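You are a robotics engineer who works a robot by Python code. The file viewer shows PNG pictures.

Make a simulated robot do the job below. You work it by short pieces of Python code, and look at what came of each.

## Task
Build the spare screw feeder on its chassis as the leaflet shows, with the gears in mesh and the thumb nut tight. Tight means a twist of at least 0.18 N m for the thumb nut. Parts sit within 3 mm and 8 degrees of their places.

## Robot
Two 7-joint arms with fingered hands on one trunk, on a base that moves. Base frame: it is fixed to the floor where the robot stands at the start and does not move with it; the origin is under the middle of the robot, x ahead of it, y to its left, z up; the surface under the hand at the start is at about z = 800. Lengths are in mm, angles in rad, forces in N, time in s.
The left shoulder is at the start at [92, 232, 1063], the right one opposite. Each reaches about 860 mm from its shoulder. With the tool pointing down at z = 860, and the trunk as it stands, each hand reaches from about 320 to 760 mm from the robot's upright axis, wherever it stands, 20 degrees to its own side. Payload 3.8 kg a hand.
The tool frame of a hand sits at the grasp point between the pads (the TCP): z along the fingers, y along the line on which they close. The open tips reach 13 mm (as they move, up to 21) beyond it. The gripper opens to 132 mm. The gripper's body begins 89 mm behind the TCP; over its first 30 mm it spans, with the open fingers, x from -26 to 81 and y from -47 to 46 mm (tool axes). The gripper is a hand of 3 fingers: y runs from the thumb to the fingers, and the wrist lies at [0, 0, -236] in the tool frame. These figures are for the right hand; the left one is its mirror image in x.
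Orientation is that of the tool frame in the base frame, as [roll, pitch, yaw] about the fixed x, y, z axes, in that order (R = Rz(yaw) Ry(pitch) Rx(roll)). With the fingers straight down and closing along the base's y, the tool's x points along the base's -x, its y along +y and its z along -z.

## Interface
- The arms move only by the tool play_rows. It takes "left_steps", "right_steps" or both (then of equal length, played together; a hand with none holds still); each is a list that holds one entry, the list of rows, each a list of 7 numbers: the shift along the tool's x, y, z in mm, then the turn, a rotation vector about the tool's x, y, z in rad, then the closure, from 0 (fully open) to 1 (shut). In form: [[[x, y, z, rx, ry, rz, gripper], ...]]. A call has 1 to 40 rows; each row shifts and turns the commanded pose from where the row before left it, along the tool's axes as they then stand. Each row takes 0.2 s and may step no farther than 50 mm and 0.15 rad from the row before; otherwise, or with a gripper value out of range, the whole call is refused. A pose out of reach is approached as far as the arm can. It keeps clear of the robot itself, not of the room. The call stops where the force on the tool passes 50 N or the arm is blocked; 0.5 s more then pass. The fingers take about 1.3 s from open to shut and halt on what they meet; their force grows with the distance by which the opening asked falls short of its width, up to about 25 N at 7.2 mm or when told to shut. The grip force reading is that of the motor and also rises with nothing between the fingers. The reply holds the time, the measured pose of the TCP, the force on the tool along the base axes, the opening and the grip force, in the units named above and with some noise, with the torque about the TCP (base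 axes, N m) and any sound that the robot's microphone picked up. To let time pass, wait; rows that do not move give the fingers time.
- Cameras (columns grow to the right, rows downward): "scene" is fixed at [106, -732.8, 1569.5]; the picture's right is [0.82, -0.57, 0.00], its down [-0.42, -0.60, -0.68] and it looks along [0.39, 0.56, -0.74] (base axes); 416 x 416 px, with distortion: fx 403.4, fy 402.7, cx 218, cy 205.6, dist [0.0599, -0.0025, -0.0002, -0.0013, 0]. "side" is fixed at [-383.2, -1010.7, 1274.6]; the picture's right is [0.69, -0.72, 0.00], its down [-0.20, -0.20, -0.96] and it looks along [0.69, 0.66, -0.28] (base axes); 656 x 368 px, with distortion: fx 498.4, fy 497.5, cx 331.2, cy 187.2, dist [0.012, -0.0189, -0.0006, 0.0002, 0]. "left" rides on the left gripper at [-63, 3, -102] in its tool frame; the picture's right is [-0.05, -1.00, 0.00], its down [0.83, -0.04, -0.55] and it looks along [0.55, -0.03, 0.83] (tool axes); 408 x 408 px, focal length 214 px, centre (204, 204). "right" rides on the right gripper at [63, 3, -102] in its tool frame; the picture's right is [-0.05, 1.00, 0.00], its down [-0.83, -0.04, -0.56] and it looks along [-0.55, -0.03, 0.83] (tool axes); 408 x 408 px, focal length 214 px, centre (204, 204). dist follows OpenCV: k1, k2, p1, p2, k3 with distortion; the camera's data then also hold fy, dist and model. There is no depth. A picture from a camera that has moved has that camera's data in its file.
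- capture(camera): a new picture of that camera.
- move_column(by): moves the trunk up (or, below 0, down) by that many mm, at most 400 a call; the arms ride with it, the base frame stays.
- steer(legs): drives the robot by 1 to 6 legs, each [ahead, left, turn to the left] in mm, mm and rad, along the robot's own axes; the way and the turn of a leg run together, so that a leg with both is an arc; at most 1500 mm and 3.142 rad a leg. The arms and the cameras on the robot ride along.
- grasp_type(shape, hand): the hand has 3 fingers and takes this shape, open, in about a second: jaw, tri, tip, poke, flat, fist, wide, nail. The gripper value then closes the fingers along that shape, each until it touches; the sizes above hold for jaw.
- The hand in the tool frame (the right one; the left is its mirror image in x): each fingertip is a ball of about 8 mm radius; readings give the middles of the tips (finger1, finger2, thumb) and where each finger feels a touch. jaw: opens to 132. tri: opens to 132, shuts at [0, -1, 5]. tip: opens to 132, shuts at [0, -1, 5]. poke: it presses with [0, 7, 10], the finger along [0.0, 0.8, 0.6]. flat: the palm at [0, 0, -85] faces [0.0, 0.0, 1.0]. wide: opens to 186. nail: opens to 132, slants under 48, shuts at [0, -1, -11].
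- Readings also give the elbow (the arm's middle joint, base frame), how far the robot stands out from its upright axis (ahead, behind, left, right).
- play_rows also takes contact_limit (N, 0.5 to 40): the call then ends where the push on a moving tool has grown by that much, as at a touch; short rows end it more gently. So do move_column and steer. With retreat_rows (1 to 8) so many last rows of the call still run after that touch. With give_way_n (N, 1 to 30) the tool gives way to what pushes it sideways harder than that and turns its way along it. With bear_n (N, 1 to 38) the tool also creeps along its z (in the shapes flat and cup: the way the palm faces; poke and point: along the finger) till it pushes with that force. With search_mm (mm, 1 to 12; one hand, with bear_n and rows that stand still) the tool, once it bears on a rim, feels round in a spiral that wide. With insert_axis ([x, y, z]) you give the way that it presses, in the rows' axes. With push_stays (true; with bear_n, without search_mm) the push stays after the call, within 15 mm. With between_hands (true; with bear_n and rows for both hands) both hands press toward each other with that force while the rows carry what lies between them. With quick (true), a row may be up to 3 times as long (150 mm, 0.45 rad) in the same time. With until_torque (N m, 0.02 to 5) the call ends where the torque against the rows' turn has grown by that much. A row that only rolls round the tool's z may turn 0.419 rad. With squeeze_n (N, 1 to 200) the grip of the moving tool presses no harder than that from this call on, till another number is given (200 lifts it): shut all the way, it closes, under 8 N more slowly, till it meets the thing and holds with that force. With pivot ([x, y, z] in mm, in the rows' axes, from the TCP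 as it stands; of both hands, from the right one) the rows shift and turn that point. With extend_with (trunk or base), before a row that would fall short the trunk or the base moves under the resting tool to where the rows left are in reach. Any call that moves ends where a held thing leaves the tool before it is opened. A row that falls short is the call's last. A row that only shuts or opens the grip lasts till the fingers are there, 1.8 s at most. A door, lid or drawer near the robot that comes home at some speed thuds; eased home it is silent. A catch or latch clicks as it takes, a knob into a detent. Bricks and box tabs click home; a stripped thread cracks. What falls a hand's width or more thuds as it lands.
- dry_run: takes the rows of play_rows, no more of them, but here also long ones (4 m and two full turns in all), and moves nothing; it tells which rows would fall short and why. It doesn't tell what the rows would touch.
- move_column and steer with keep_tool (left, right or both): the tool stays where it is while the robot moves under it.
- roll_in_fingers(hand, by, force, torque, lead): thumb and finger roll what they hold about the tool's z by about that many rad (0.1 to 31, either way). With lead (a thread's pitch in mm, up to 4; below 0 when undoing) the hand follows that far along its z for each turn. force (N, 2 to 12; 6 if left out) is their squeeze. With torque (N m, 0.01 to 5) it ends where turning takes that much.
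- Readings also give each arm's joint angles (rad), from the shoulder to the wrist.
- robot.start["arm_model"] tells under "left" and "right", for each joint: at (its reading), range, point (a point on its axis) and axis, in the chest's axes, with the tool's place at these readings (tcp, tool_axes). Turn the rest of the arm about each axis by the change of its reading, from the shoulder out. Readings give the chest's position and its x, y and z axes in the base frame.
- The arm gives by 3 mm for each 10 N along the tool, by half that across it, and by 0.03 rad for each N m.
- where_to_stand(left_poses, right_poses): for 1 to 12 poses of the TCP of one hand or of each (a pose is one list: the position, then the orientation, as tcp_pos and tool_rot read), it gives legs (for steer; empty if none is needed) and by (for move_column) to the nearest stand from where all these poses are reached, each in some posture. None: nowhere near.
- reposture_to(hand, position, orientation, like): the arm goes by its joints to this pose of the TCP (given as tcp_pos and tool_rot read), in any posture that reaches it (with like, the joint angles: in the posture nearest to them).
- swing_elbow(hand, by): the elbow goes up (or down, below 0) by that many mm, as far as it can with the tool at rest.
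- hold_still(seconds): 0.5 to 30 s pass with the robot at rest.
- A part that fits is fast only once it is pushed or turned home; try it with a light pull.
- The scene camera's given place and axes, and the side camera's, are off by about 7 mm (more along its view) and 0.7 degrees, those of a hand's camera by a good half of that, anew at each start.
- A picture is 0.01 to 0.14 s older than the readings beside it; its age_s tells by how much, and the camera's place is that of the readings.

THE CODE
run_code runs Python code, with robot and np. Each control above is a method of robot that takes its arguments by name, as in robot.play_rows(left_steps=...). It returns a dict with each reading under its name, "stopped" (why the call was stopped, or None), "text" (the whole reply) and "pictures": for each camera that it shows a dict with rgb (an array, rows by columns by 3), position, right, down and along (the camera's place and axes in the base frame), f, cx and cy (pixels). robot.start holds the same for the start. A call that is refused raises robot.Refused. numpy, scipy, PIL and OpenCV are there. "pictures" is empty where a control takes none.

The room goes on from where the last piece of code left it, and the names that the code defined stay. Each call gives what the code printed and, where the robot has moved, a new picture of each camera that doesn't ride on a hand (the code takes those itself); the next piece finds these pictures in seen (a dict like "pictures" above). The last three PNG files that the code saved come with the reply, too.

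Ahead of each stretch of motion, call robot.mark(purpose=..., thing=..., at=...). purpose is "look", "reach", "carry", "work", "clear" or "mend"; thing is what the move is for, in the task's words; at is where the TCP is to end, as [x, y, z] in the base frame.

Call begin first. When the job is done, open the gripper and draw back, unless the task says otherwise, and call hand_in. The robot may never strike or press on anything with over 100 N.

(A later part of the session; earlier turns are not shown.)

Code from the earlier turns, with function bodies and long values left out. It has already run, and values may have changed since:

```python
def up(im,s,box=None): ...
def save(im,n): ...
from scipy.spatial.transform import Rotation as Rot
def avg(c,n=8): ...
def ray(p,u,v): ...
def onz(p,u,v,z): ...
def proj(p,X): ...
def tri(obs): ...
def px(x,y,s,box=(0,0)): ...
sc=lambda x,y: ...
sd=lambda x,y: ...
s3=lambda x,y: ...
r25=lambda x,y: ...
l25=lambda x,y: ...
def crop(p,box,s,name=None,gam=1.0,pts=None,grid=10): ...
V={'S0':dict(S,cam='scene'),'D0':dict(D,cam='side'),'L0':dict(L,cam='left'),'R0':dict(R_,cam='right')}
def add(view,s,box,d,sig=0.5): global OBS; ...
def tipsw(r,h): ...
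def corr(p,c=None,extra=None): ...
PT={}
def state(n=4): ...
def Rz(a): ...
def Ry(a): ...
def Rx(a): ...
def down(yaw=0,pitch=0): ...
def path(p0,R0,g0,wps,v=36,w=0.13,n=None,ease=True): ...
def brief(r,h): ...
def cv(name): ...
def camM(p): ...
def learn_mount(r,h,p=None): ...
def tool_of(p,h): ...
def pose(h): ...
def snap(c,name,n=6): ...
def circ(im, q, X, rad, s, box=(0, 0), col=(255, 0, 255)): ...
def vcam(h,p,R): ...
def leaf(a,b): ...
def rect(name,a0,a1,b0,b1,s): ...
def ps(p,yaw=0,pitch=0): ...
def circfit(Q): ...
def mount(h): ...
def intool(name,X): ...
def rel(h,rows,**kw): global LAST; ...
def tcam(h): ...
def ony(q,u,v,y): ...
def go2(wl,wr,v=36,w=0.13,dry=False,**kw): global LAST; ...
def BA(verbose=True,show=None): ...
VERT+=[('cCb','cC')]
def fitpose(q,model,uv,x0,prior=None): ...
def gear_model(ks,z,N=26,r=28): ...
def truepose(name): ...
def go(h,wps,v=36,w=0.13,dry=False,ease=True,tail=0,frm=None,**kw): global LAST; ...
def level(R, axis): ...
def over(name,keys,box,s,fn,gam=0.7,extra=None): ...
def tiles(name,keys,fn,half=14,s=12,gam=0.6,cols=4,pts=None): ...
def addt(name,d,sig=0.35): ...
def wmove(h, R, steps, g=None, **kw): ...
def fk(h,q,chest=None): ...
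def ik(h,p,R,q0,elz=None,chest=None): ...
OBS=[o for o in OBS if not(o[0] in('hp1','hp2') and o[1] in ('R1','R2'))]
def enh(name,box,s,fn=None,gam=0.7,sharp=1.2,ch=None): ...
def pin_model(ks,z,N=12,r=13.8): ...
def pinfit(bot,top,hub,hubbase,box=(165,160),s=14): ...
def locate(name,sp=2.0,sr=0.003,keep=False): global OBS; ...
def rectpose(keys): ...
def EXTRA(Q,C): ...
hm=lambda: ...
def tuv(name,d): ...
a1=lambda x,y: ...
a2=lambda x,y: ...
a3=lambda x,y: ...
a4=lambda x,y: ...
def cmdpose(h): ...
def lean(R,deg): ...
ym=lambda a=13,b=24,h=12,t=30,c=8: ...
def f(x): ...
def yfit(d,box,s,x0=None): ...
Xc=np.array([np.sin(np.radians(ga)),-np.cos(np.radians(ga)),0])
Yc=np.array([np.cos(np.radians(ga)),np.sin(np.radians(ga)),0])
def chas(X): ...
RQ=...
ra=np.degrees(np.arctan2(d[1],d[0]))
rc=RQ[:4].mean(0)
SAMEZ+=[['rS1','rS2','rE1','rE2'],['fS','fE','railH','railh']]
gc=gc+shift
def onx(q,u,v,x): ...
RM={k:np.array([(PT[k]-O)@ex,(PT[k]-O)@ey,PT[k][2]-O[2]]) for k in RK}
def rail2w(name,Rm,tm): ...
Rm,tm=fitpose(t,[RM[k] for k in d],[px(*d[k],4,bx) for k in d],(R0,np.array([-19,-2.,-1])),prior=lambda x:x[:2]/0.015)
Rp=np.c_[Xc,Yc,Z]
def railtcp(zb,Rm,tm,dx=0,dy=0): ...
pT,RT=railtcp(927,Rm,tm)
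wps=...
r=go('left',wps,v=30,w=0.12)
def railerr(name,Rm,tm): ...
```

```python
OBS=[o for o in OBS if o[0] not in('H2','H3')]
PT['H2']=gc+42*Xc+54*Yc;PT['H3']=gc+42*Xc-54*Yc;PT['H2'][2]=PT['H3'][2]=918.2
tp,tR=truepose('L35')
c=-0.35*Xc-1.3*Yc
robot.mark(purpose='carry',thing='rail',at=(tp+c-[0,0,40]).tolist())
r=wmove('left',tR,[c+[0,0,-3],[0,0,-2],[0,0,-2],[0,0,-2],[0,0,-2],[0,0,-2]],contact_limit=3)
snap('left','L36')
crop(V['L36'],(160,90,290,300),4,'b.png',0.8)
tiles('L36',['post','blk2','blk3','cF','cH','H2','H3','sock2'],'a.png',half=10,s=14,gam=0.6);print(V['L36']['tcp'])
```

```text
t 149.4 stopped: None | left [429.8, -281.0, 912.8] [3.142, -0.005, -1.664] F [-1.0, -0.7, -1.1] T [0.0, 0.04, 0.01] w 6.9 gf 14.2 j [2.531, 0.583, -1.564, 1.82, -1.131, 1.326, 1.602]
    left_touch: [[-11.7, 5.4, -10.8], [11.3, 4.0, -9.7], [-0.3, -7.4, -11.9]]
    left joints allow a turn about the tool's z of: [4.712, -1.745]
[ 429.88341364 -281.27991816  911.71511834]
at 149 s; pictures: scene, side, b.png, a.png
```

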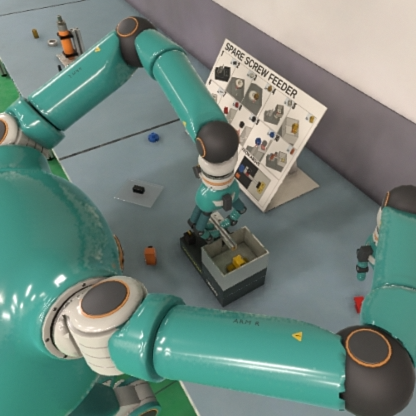

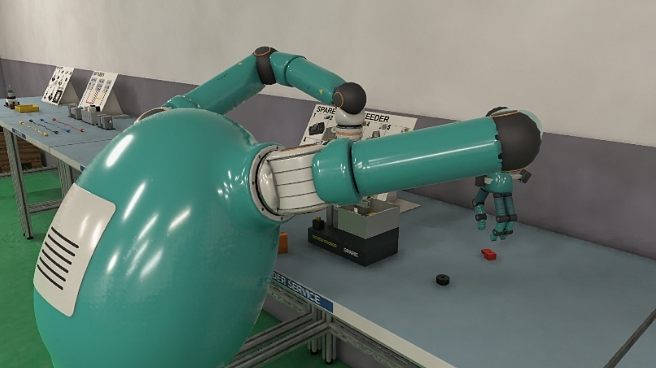

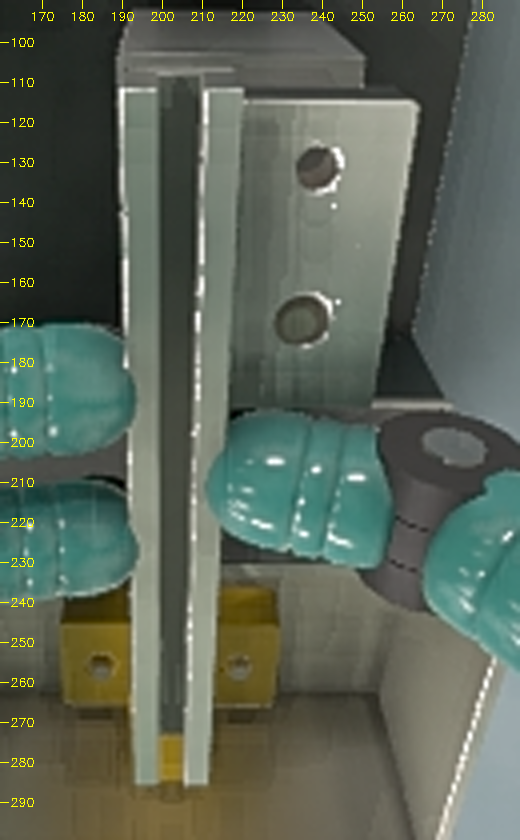

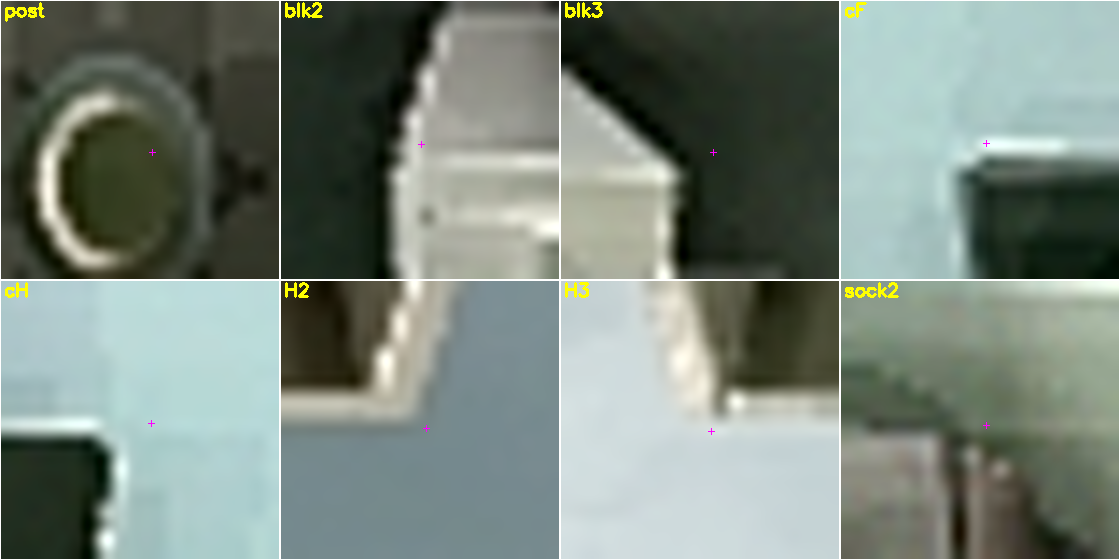

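```python
addt('L36',{'post':(115,180),'blk2':(394,163),'blk3':(680,174),'cF':(957,160),'cH':(115,437),'H2':(416,422),'H3':(694,420),'sock2':(955,437)})
locate('L36');railerr('L36',Rm,tm)
tp,tR=truepose('L36')
r=wmove('left',tR,[[0,0,-3]]*6+[[0,0,-2]]*5,contact_limit=6)
snap('left','L37')
crop(V['L37'],(100,70,330,330),4,'b.png',0.8);print(V['L37']['tcp'])
```

```text
L36 offs [-0.15  0.09  0.12] [1.07 0.63 0.37] {'post': [-0.2, 0.0], 'blk2': [-0.1, -0.2], 'blk3': [-0.0, -0.5], 'cF': [0.2, -0.1], 'cH': [0.2, -0.0], 'H2': [-0.8, -0.0], 'H3': [0.3, 0.7], 'sock2': [0.2, 0.4]}
railH [-4.900e-01  2.300e-01  9.138e+02]
railh [-3.0000e-01  1.4000e-01  9.1366e+02]
-27 [-109.33   -0.31   45.64]
40 [-42.34  -0.26  46.16]
80 [-2.34 -0.23 46.47]
t 152.0 stopped: None | left [430.3, -281.0, 885.8] [-3.14, -0.005, -1.664] F [0.5, 1.2, 5.6] T [0.0, 0.0, 0.03] w 7.2 gf 14.5 j [2.513, 0.565, -1.606, 1.838, -1.168, 1.274, 1.62]
    left_touch: [[-12.5, 5.0, -9.4], [9.4, 3.9, -9.9], [-0.3, -7.5, -12.3]]
    left joints allow a turn about the tool's z of: [4.712, -1.745]
[ 431.53612172 -281.69359832  885.79716462]
at 152 s; pictures: scene, side, b.png
```

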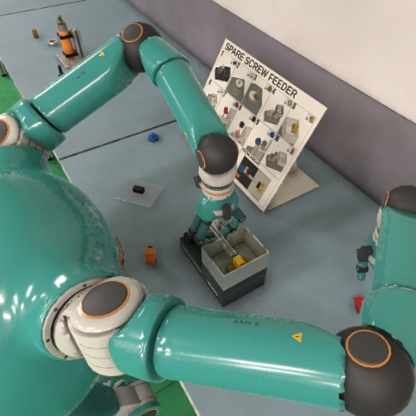

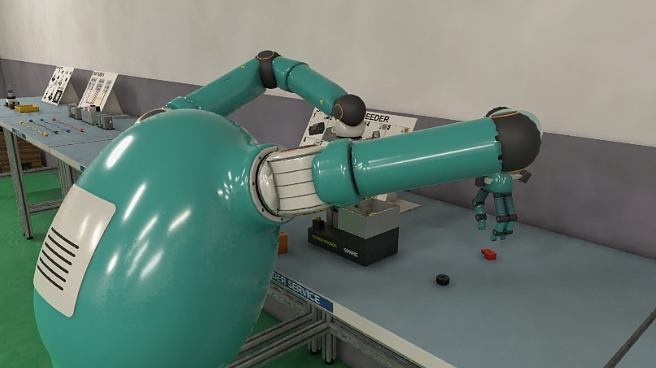

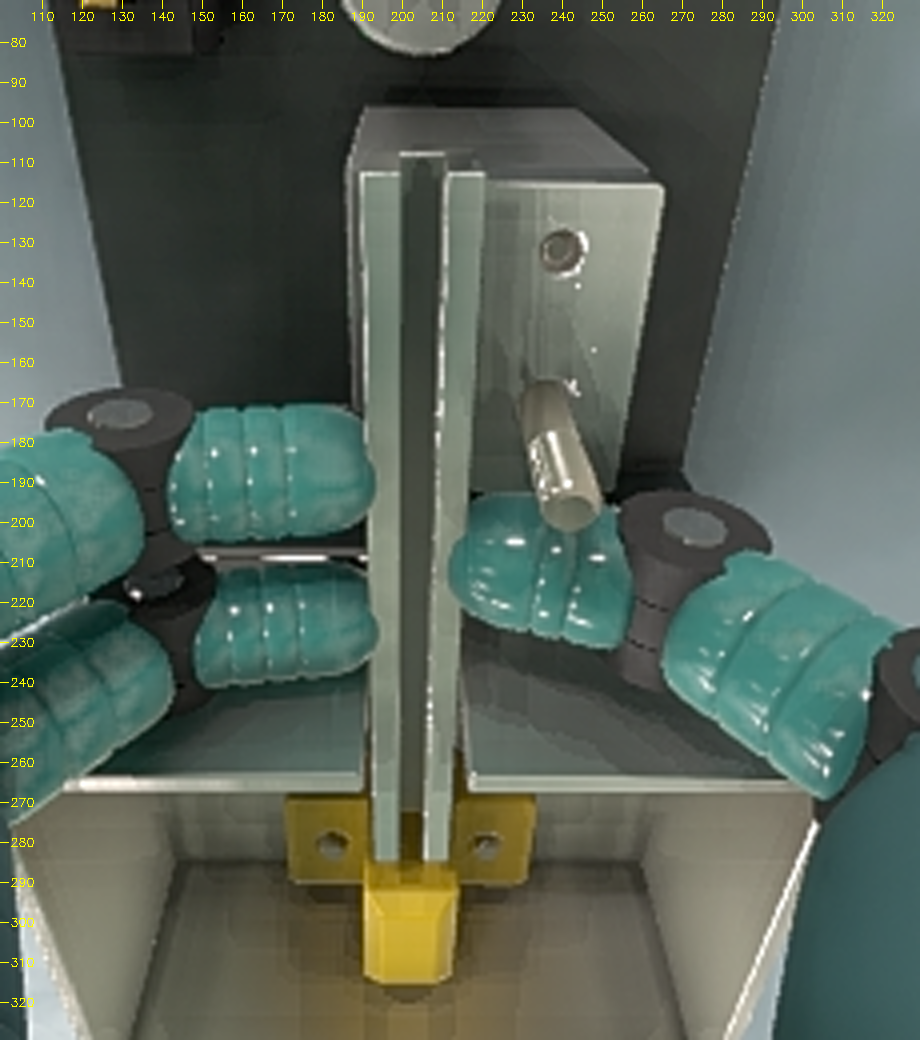

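```python
tpR,tRR=V['L37']['tcp'].copy(),V['L37']['R'].copy()
park=np.array([452,-85,925.])
robot.mark(purpose='clear',thing='rail',at=park.tolist())
r=rel('left',[[0,0,-0.8,0,0,0,0.85]]+[[0,0,0,0,0,0,0.85]]*3)
print(r['left_fingertips'])
if r['left_grip_width']>15:
    p0,Rc=pose('left')
    r=go('left',[(p0+[0,0,14],None,0.85),(p0+[0,2,48],None,0.8),(np.array([440,-215,948.]),None,0.7),(park,down(87),0.6)],v=30)
snap('left','L38')
crop(V['L38'],(0,0,408,408),2,'a.png',0.8,grid=50)
enh('L38',(130,220,290,390),6,'b.png')
```

```text
t 154.7 stopped: None | left [430.4, -281.3, 886.0] [3.142, -0.005, -1.664] F [0.0, -0.1, 0.4] T [0.02, 0.01, -0.01] w 20.9 gf 0.1 j [2.512, 0.564, -1.607, 1.838, -1.169, 1.272, 1.62]
    left_mean force: [0.08, -0.18, -0.01]
    left joints allow a turn about the tool's z of: [4.712, -1.745]
[[-11.7, 17.1, -11.1], [11.6, 17.5, -11.3], [0.1, -19.5, -13.0]]
t 157.0 stopped: None | left [449.3, -84.4, 926.6] [3.137, -0.002, -1.627] F [0.3, 0.6, -0.4] T [-0.04, 0.01, 0.02] w 52.4 gf 0.1 j [2.456, 1.203, -1.573, 2.192, -1.157, 1.414, 1.396]
    left joints allow a turn about the tool's z of: [4.538, -1.745]
at 157 s; pictures: scene, side, a.png, b.png
```

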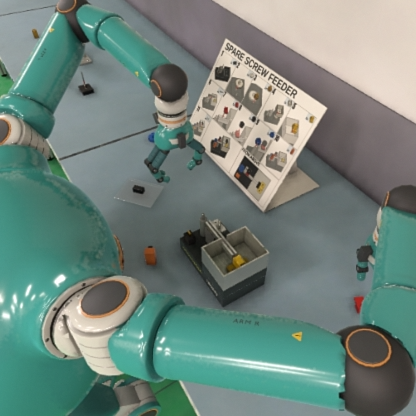

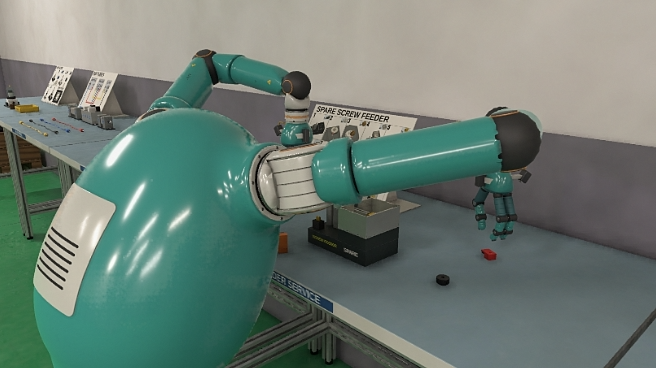

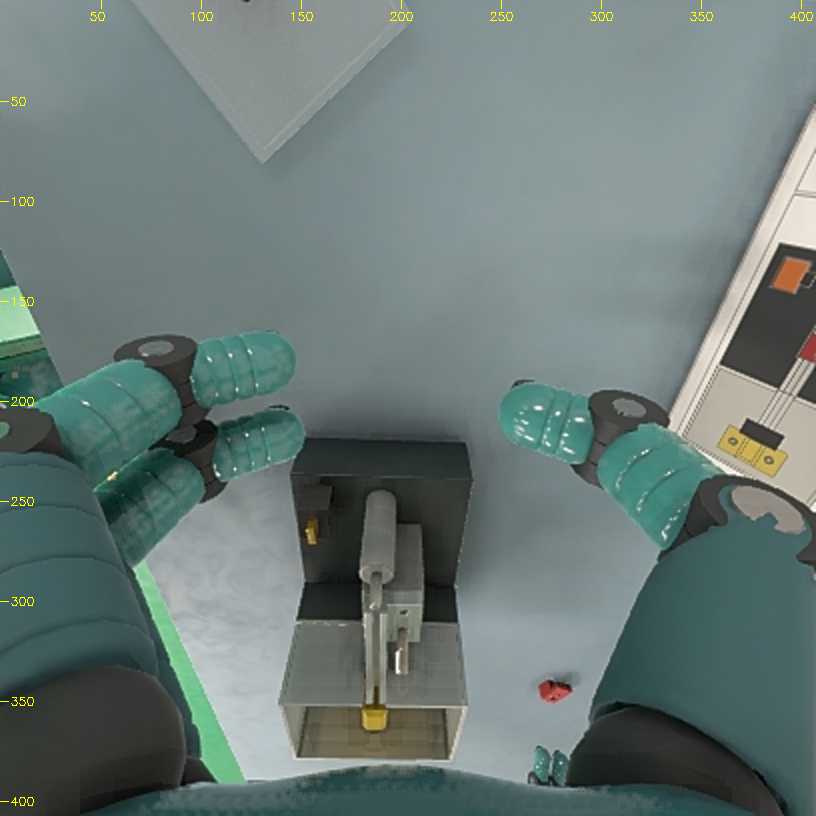

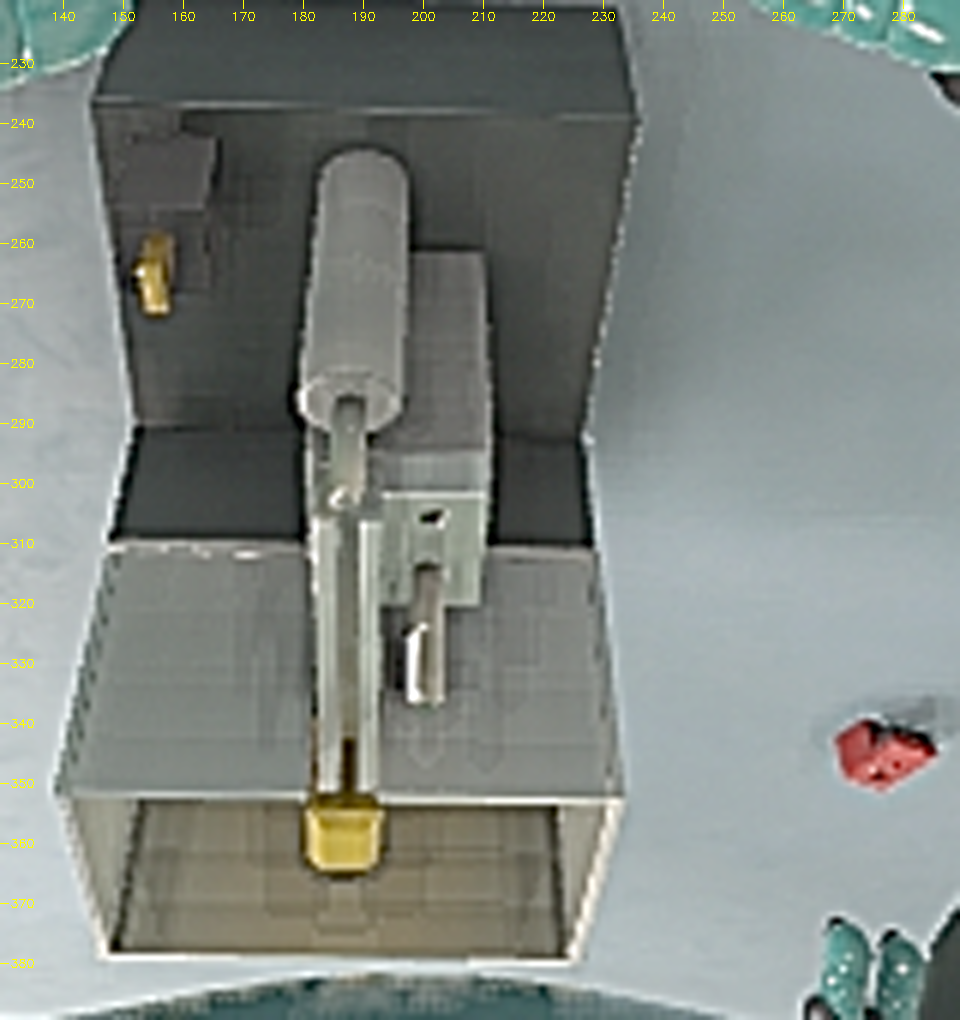

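```python
snap('right','R25',10)
q=cv('R25')
crop(V['R25'],(175,132,235,182),16,'a.png',0.9,pts=proj(q,list(RQ)+[PT['red']]))
print(RQ,rc,ra)
snap('side','D5',10)
enh('D5',(425,235,505,295),12,'b.png',sharp=0.8)
enh('R25',(255,258,305,300),16,'c.png',gam=0.5,sharp=0.8)
```

```text
[[ 628.37775155 -534.93215403  813.5       ]
 [ 613.44568366 -561.86283674  813.5       ]
 [ 595.72671241 -552.34123456  813.5       ]
 [ 610.77802325 -525.09375349  813.5       ]
 [ 609.21725363 -548.62771373  813.5       ]
 [ 622.44381196 -545.85811494  813.5       ]
 [ 604.65893417 -536.22815066  813.5       ]] [ 612.08204272 -543.5574947   813.5       ] 61.03890047191369
at 157 s; pictures: a.png, b.png, c.png
```

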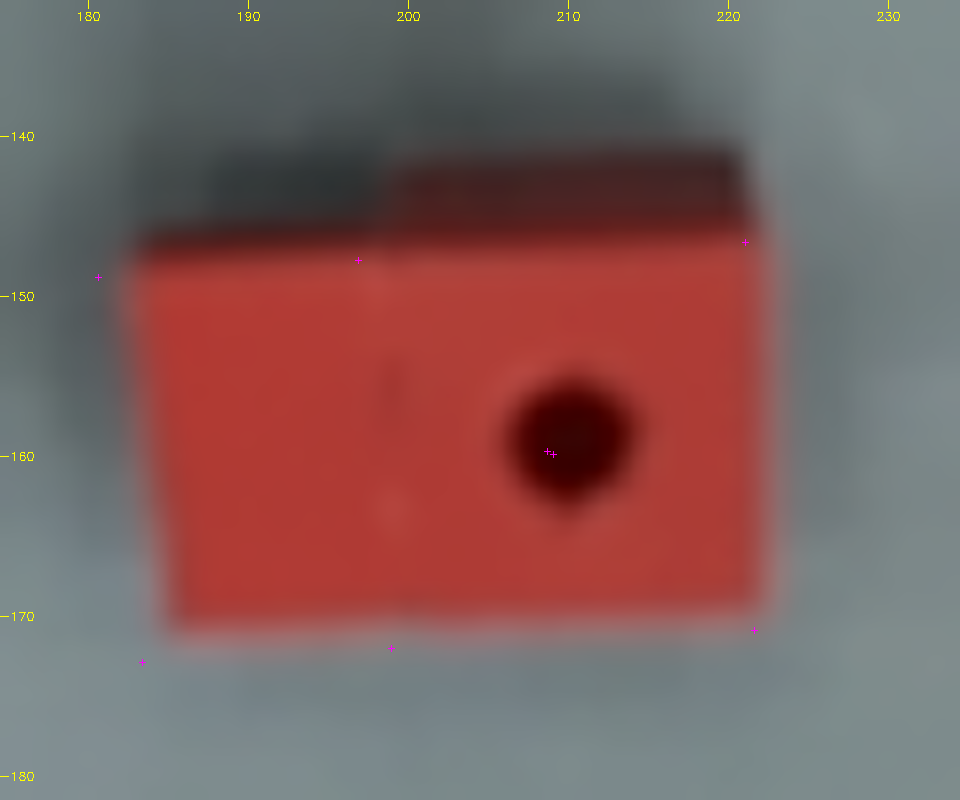

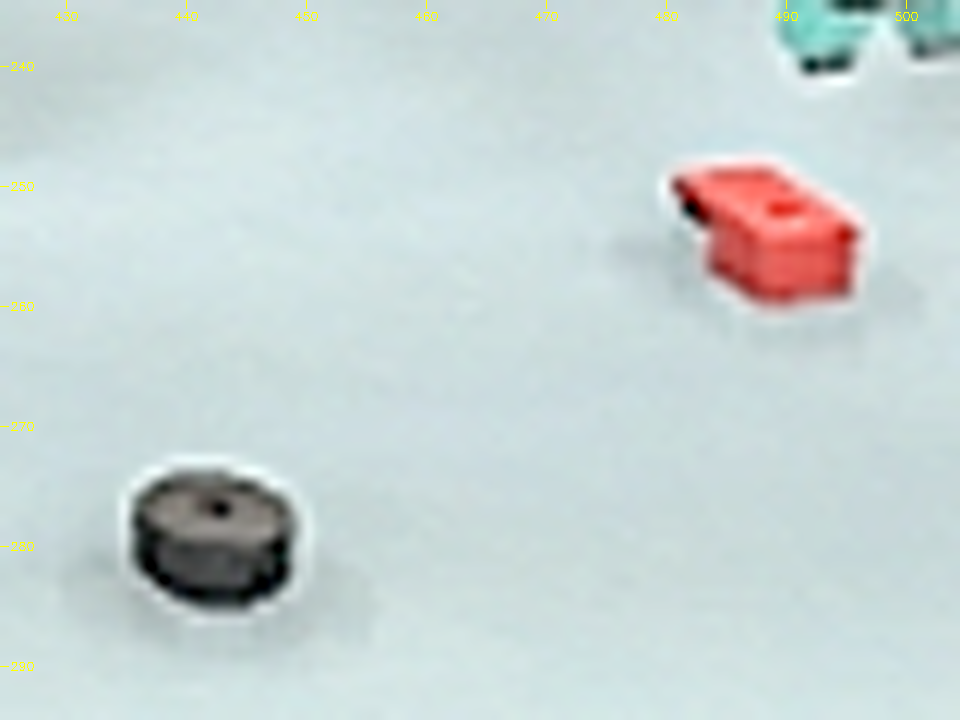

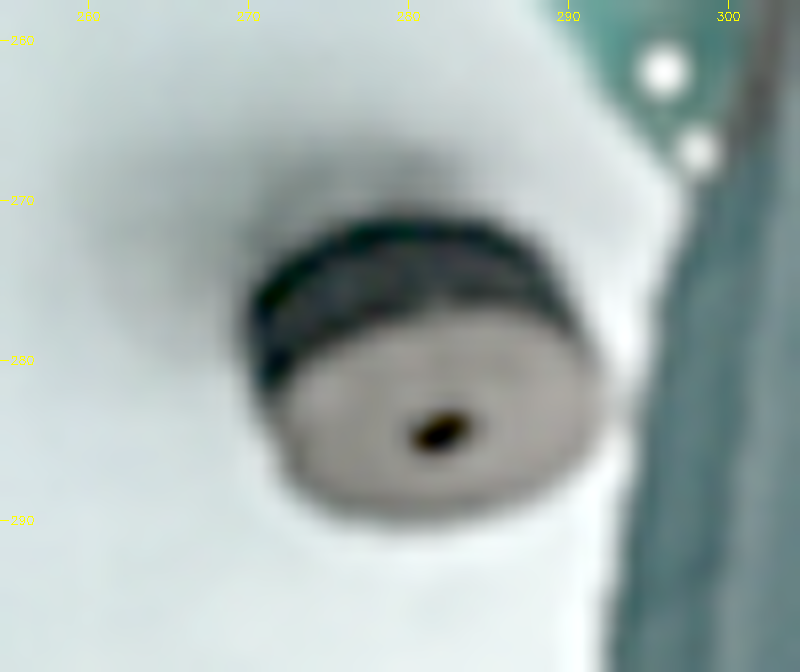

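```python
bx=(175,132)
C=np.array([onz(q,*px(x,y,16,bx),813.5) for x,y in [(126,260),(764,234),(770,612),(168,636),(571,440)]])
print(C.round(1));cen=C[:4].mean(0);dn=(C[0]+C[3]-C[1]-C[2]);ra=np.degrees(np.arctan2(dn[1],dn[0]))
e_=(C[0]+C[1]-C[2]-C[3]);print(cen,ra,np.degrees(np.arctan2(e_[1],e_[0]))+90,np.linalg.norm(dn)/2,np.linalg.norm(e_)/2,(C[4]-cen)@dn/np.linalg.norm(dn))
Rred=down(ra+90)
tg=np.r_[cen[:2],819.]
robot.mark(purpose='reach',thing='red clamp',at=[*cen[:2],816.3])
r=go('right',[(tg,Rred,0.68)],v=18,frm=(V['R25']['tcp'],V['R25']['R']))
print(r['right_fingertips'])
snap('right','R26',10);print(V['R26']['tcp'])
crop(V['R26'],(140,140,270,230),8,'a.png',0.9)
```

```text
[[ 628.3 -536.5  813.5]
 [ 613.3 -562.8  813.5]
 [ 596.1 -553.5  813.5]
 [ 611.2 -527.1  813.5]
 [ 609.3 -549.8  813.5]]
[ 612.24659638 -544.98408274  813.5       ] 60.23307570430673 61.256352759624235 30.36969463995501 19.52838684772639 -5.587148850948391
t 158.2 stopped: None | right [613.0, -544.0, 817.1] [3.14, 0.003, -0.521] F [-0.3, 0.0, -0.6] T [-0.01, -0.04, 0.03] w 42.5 gf 0.0 j [1.974, 1.431, -1.534, 1.599, -1.389, 1.381, -0.464]
    right joints allow a turn about the tool's z of: [3.491, -2.443]
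[[12.5, 28.7, 4.5], [-12.2, 30.7, 5.8], [-0.1, -29.9, 4.0]]
[ 613.95772539 -544.31051836  817.55475395]
at 158 s; pictures: scene, side, a.png
```

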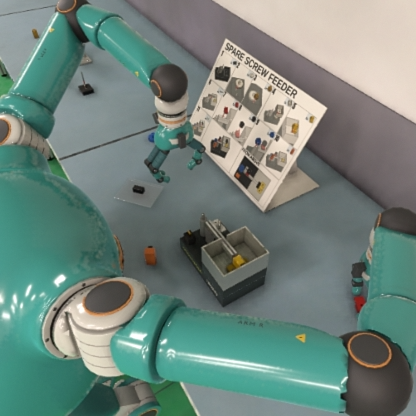

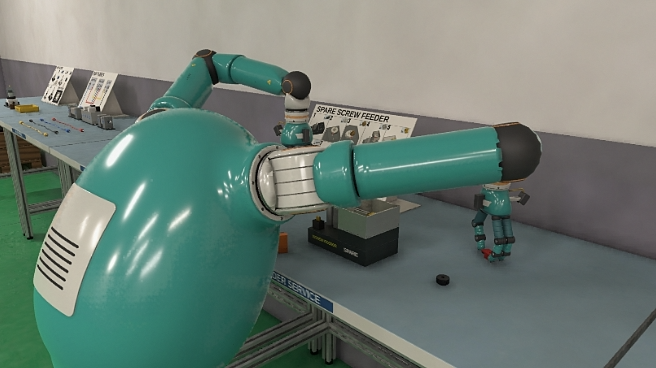

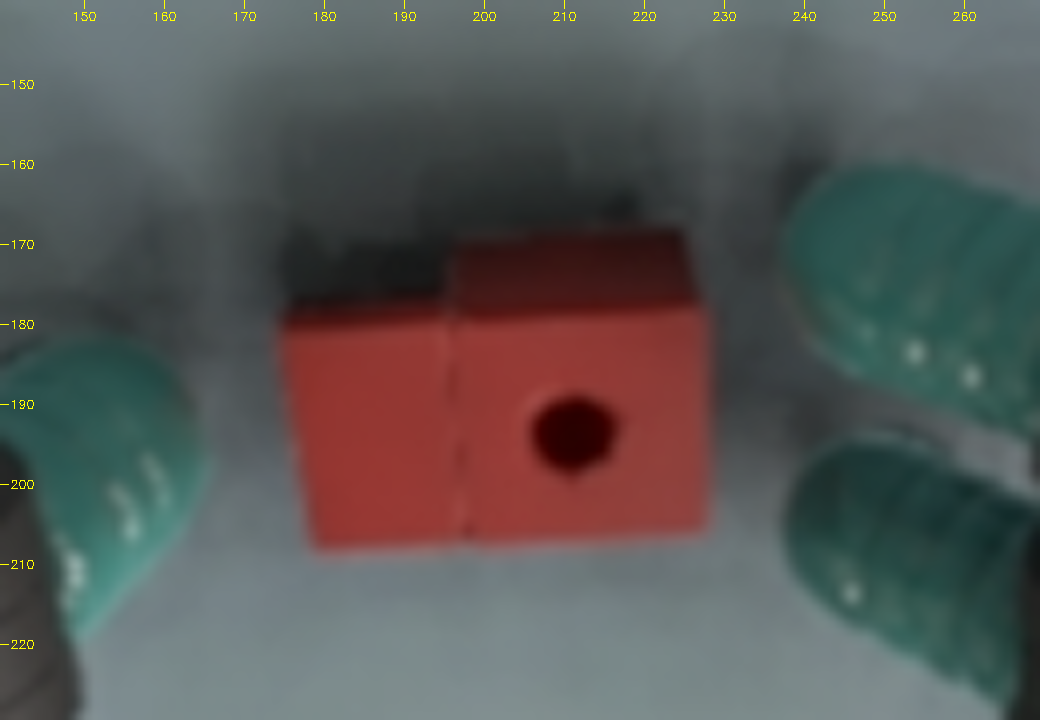

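```python
add('R25',16,(175,132),{'q1':(126,260),'q2':(764,234),'q3':(770,612),'q4':(168,636),'red':(571,440),'q2b':(745,146)},0.4)
add('R26',8,(140,140),{'q1':(279,324),'q2':(709,305),'q3':(709,531),'q4':(312,551),'red':(574,433),'q2b':(683,229)},0.4)
SAMEZ.append(['q1','q2','q3','q4','red']);VERT.append(('q2','q2b'))
BA(show=['q1','q2','q3','q4','red','q2b','nut'])
tp,tR=truepose('R26');print(tp)
for k in ['q1','q2','q3','q4','red','q2b']: print(k,(tR.T@(PT[k]-tp)).round(1))
```

```text
cost 171.81493229032287 498
scene [1.22 0.17 0.12] [ 6.9 -2.2  1.2]
side [-0.33 -0.14 -0.13] [ 1.4 -0.7  2.7]
left [0.26 0.43 0.19] [ 0.9  1.1 -0.1]
right [-0.31  0.09  0.38] [ 1.2 -1.5 -3.2]
[('blk', 'D0', [-0.1, 1.4]), ('f5', 'D0', [1.5, -0.4]), ('f7', 'D0', [0.2, 1.3]), ('pinion', 'R0', [0.0, 1.4]), ('h2', 'R3', [1.3, 0.0]), ('cC', 'R3', [1.1, 0.2]), ('cG', 'L25', [0.3, 1.1])]
{'L0': [-0.0, 0.1, -0.3], 'R0': [0.1, 0.3, -0.8], 'L1': [0.6, -0.0, 0.0], 'L2': [-0.0, -0.3, -0.2], 'L3': [0.4, 0.4, -0.1], 'L19': [0.2, -0.4, -0.2], 'R1': [0.3, 1.2, 0.5], 'L20': [-0.5, 1.7, -0.1], 'R2': [0.6, -0.5, 0.4], 'L21': [0.7, 0.3, 0.0], 'L24': [-0.3, -0.3, 2.2], 'L25': [-0.5, -0.2, -0.3], 'R3': [1.2, -0.3, 0.4], 'R4b': [0.8, 0.2, 0.0], 'R8': [-1.3, -0.0, -0.3], 'R9': [-1.0, -1.5, -0.3], 'R13': [-1.3, -0.8, -0.2], 'L26': [-0.4, -0.4, 0.2], 'L28': [-0.1, 0.3, -0.3], 'L35': [-0.2, -0.6, 1.0], 'R25': [-0.6, -0.2, -0.1], 'R26': [0.3, 0.8, 0.1]}
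q1 [628.9, -536.0, 813.0]; q2 [613.6, -562.3, 813.0]; q3 [596.5, -552.9, 813.0]; q4 [611.8, -526.2, 813.0]; red [609.7, -548.9, 813.0]; q2b [613.7, -562.1, 799.9]; nut [428.6, -540.2, 814.2]
[ 613.08687253 -544.23047296  817.93428716]
q1 [  9.6 -15.    4.9]
q2 [ 9.4 15.4  4.9]
q3 [-10.1  15.8   4.9]
q4 [-10.1 -15.    4.9]
red [-0.6  5.7  4.9]
q2b [ 9.4 15.2 18. ]
at 158 s; pictures: none, as the robot has not moved
```

```python
r=rel('right',[[-0.3,0.2,2.8,0,0,0,0.68]],contact_limit=3)
r=rel('right',[[0,0,0,0,0,0,1]],squeeze_n=9)
print(r['right_fingertips'])
snap('right','R27',8)
if len(r.get('right_touch') or [])==3:
    robot.mark(purpose='carry',thing='red clamp',at=[613,-544,828])
    r=rel('right',[[0,0,-3,0,0,0,1],[0,0,-5,0,0,0,1],[0,0,-5,0,0,0,1]])
    print(r['right_fingertips'])
snap('right','R28',10)
a=crop(V['R27'],(150,150,260,225),8,None,0.8);b=crop(V['R28'],(150,150,260,225),8,None,0.8);save(np.vstack([a,b]),'a.png')
```

```text
t 158.8 stopped: None | right [613.6, -545.1, 815.3] [3.14, 0.003, -0.52] F [-0.8, -0.1, 0.2] T [-0.01, -0.02, 0.0] w 42.5 gf 0.1 j [1.97, 1.429, -1.536, 1.6, -1.393, 1.377, -0.463]
    right joints allow a turn about the tool's z of: [3.491, -2.443]
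t 160.1 stopped: None | right [613.7, -545.0, 815.4] [3.14, 0.003, -0.52] F [-1.1, -0.6, -0.3] T [0.02, -0.01, -0.01] w 28.0 gf 9.2 j [1.97, 1.429, -1.536, 1.6, -1.393, 1.377, -0.463]
    right_mean force: [-0.11, 0.06, 0.21]
    right_touch: [[10.1, 15.3, 5.6], [-10.1, 15.8, 4.0], [0.2, -15.3, 3.5]]
    right joints allow a turn about the tool's z of: [3.491, -2.443]
[[12.0, 21.9, 5.2], [-12.0, 20.7, 5.0], [0.1, -22.2, 4.3]]
t 161.0 stopped: None | right [612.9, -544.9, 828.6] [-3.141, 0.001, -0.52] F [-0.9, -0.3, -0.1] T [-0.02, 0.03, -0.04] w 28.0 gf 8.5 j [1.99, 1.438, -1.522, 1.6, -1.382, 1.407, -0.464]
    right_touch: [[9.7, 16.2, 4.7], [-10.3, 16.8, 4.8], [0.0, -14.8, 4.7]]
    right joints allow a turn about the tool's z of: [3.491, -2.443]
[[12.0, 21.9, 5.2], [-12.0, 20.7, 5.0], [0.1, -22.2, 4.3]]
at 161 s; pictures: scene, side, a.png
```

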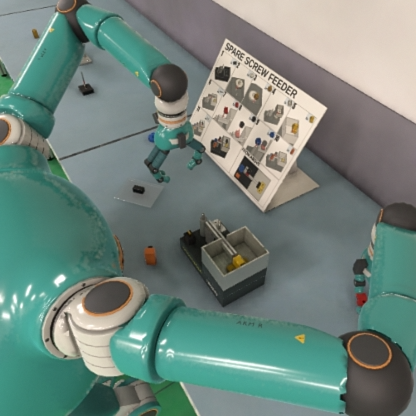

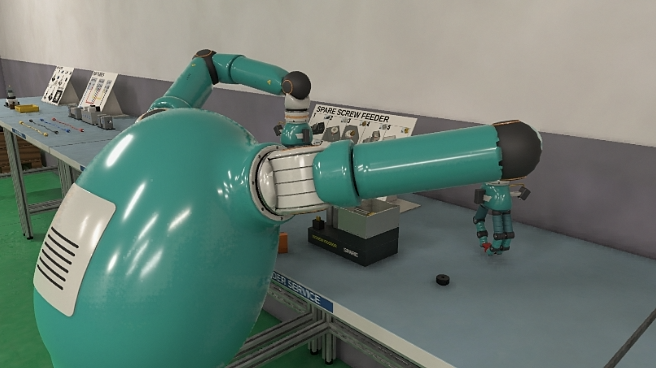

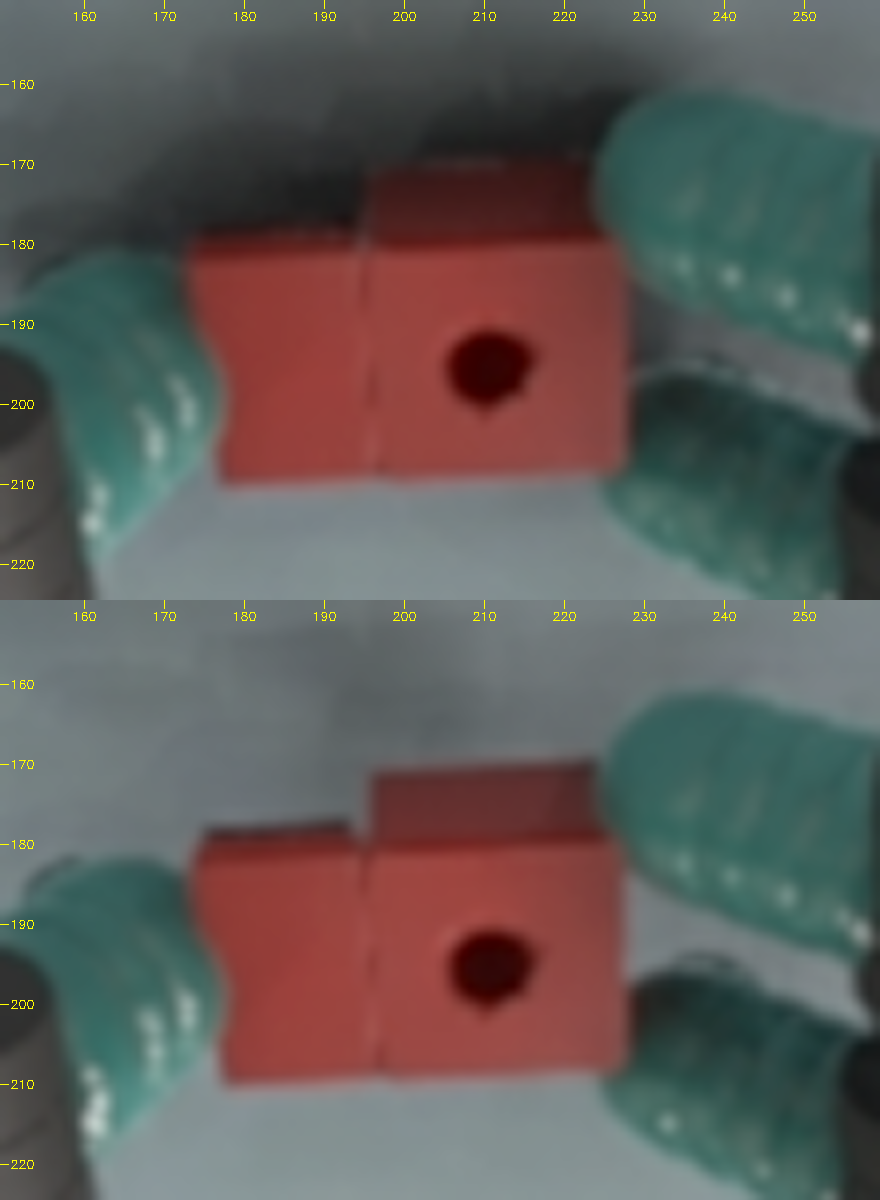

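```python
tr=tcam('right');R0r=np.diag([-1.,1,-1]);bx=(150,150)
MR={'q1':(-9.85,-20.7,0),'q4':(9.85,-20.7,0),'q3':(9.85,9.85,0),'hole':(0.2,0,0),'sn':(-9.85,-8.1,0),'sb':(-9.85,-8.1,-13.1),'sf':(9.85,-8.1,0)}
d={'q1':(190,268),'q4':(224,488),'q3':(631,471),'hole':(492,368),'sn':(364,258),'sb':(370,174),'sf':(381,481)}
Rq,tq=fitpose(tr,[MR[k] for k in d],[px(*d[k],8,bx) for k in d],(R0r,np.array([0,5.7,2.3])),prior=lambda x:np.r_[x[:2]/0.015,(x[5]-2.3)/0.5])
print(np.degrees(Rot.from_matrix(R0r.T@Rq).as_rotvec()).round(1),tq.round(2))
def redtcp(zb):
    Op=PT['stud'].copy();Op[2]=zb+13.1;Rt=Rp@Rq.T;return Op-Rt@tq,Rt
pT,RT=redtcp(927);print(pT,Rot.from_matrix(RT).as_euler('xyz',degrees=True))
wps=[(np.array([605,-530,880.]),down(160),1),(np.array([545,-410,955.]),down(205),1),(np.array([458,-285,965.]),down(256),1),(pT,RT,1)]
go('right',wps,v=34,w=0.13,dry=True)
```

```text
res [-0.3, -0.2, 0.1, 0.4, -0.9, -0.2, -0.4, 0.3, 0.3, -0.3, 0.2, -0.1, 1.0, 0.2] sd [0.7 0.7 0.6] [0.29 0.12 0.44]
[0.1 0.5 0.4] [-0.24  5.23  2.29]
[ 442.9826248  -262.11528211  942.39293361] [-179.90495911    0.45397092   86.6507219 ]
17 every row is in reach
right fingertips at the last pose, as now bent (base frame): [[465.0, -252.0, 937.0], [463.0, -276.0, 937.0], [420.0, -261.0, 939.0]]
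at 161 s; pictures: scene, side
```

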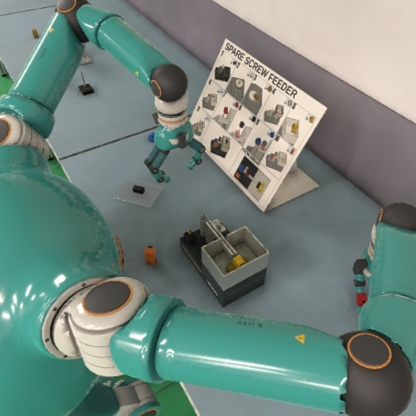

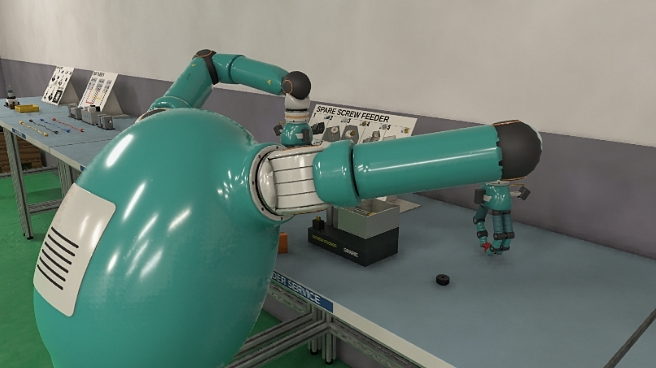

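```python
RT=down(266.7)
wps[-1]=(pT,RT,1)
robot.mark(purpose='carry',thing='red clamp',at=pT.tolist())
r=go('right',wps,v=34,w=0.13,tail=1)
snap('right','R29',10);snap('left','L39',10)
over('R29',['stud','spin','post','H1','H2','H3','H4','blk2','blk3','cF','cH','sock1','sock2','sock3'],(0,0,408,408),2.5,'a.png')
tiles('R29',['post','spin','blk2','blk3','cF','cH','H2','H3','H1','H4','stud'],'b.png',half=10,s=14,gam=0.6)
enh('L39',(160,280,240,385),10,'c.png')
```

```text
t 164.9 stopped: None | right [442.4, -261.8, 942.0] [-3.137, -0.005, 1.515] F [0.0, 0.1, 0.5] T [-0.02, 0.04, -0.02] w 27.9 gf 9.2 j [2.265, 1.007, -1.239, 2.105, -1.199, 1.609, -1.463]
    right_touch: [[10.7, 15.3, 5.6], [-9.0, 16.3, 4.3], [0.1, -15.0, 4.2]]
    right joints allow a turn about the tool's z of: [4.712, -1.571]
at 165 s; pictures: scene, side, a.png, b.png, c.png
```

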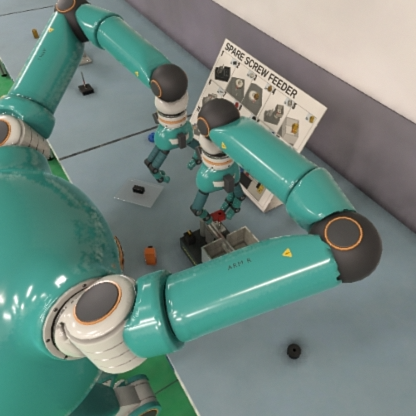

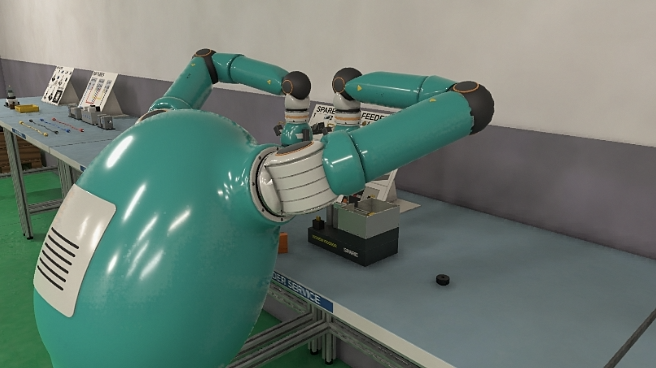

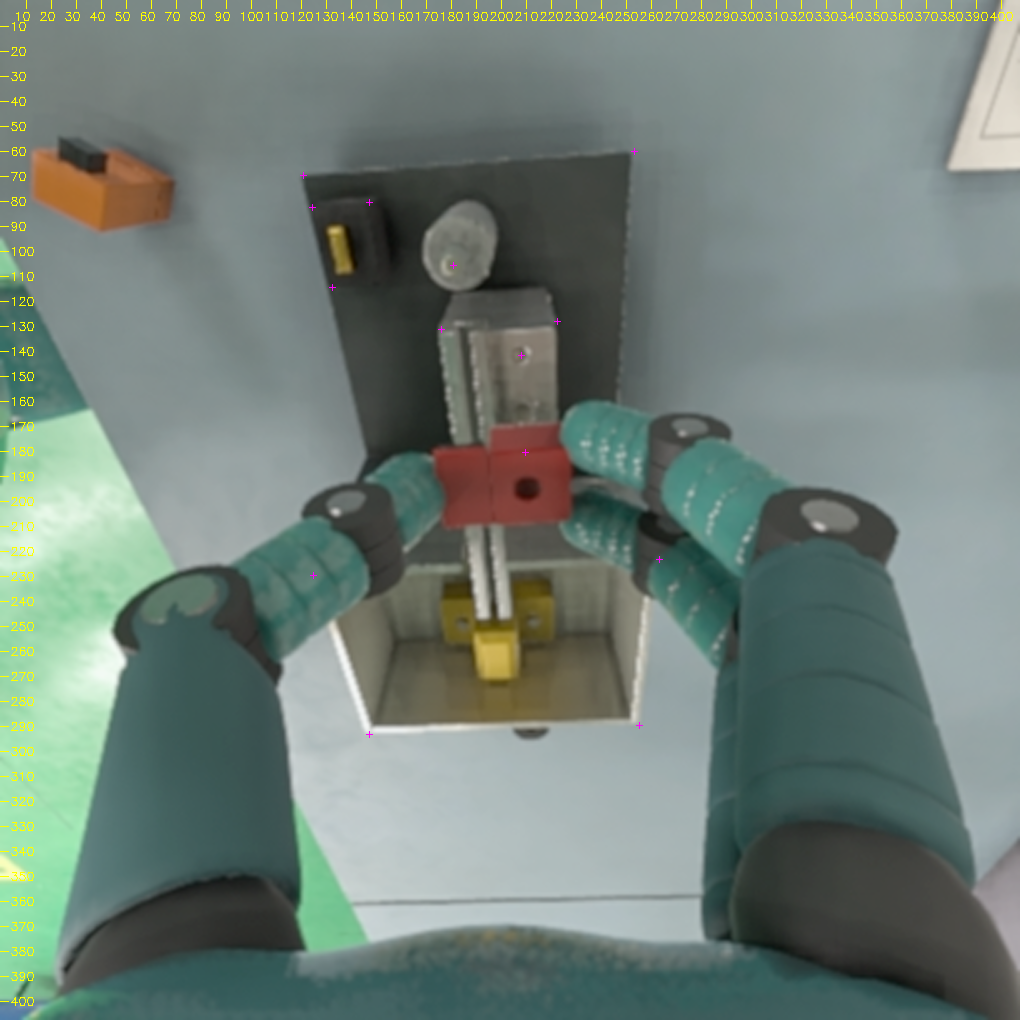

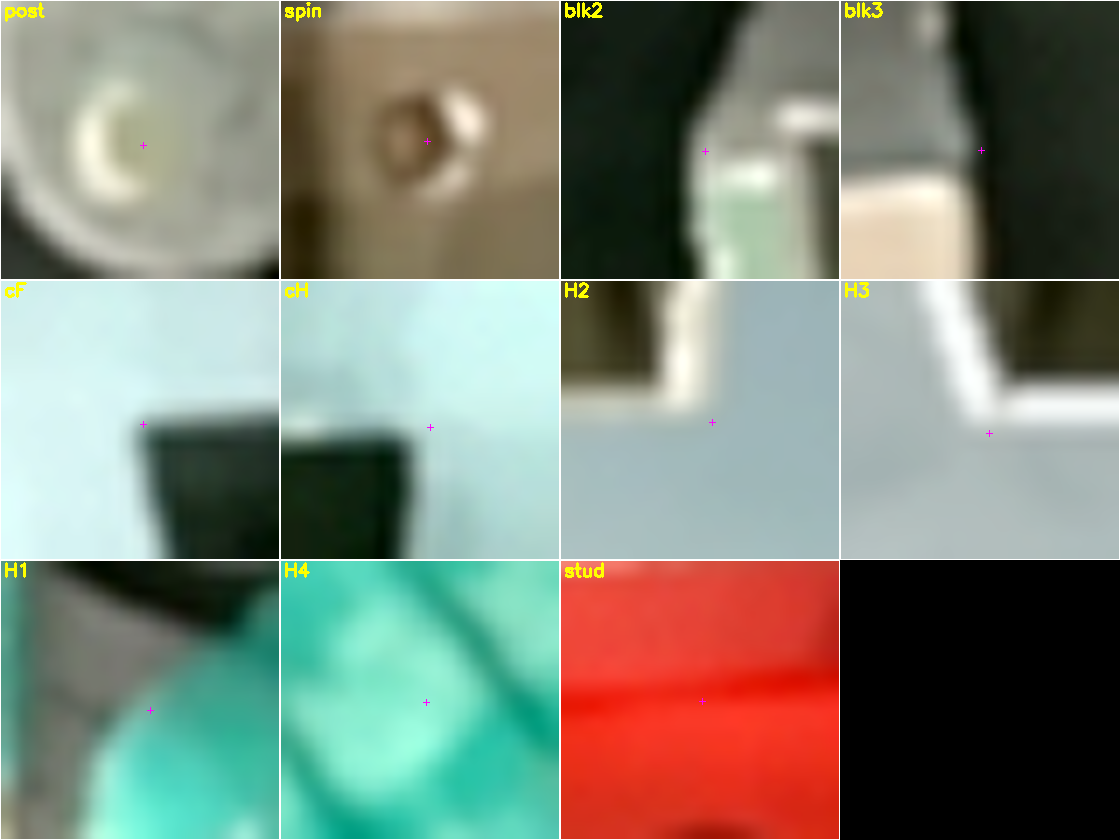

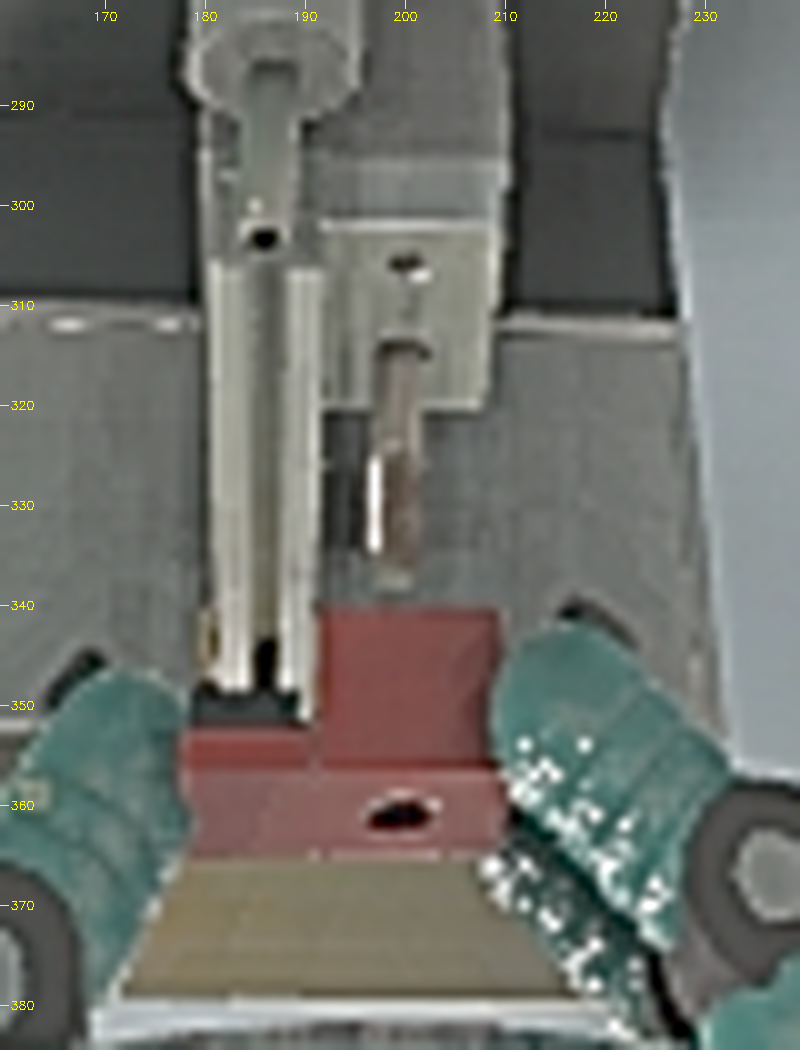

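```python
addt('R29',{'post':(128,144),'spin':(420,142),'blk3':(972,150),'cF':(139,424),'cH':(414,433),'H2':(705,414),'H3':(970,425)})
locate('R29')
tp,tR=truepose('R29')
for zz in(0,-13.1):
    w=tp+tR@(Rq@np.array([0,0,zz])+tq);e=w-PT['stud'];print(np.array([e@Xc,e@Yc,w[2]]).round(2))
print(np.degrees(Rot.from_matrix(Rp.T@tR@Rq).as_rotvec()).round(2))
add('L39',10,(160,280),{'stud':(394,578),'post':(264,236),'spin':(405,264),'blk3':(507,158)},0.4)
add('L39',6,(130,220),{},0.4)
tiles('L39',['cF','cH','cG','cHb','cD','cE','H1','H4'],'b.png',half=10,s=14,gam=0.6)
```

```text
R29 offs [ 0.03  0.06 -0.06] [0.6  0.02 0.64] {'post': [0.3, 0.0], 'spin': [-0.4, -0.2], 'blk3': [-0.2, -0.0], 'cF': [-0.1, 0.1], 'cH': [0.3, -0.1], 'H2': [-0.4, 0.1], 'H3': [0.7, 0.1]}
[-9.600e-01  8.000e-01  9.407e+02]
[-1.170e+00  7.200e-01  9.276e+02]
[-0.35  0.89  0.19]
at 165 s; pictures: b.png
```

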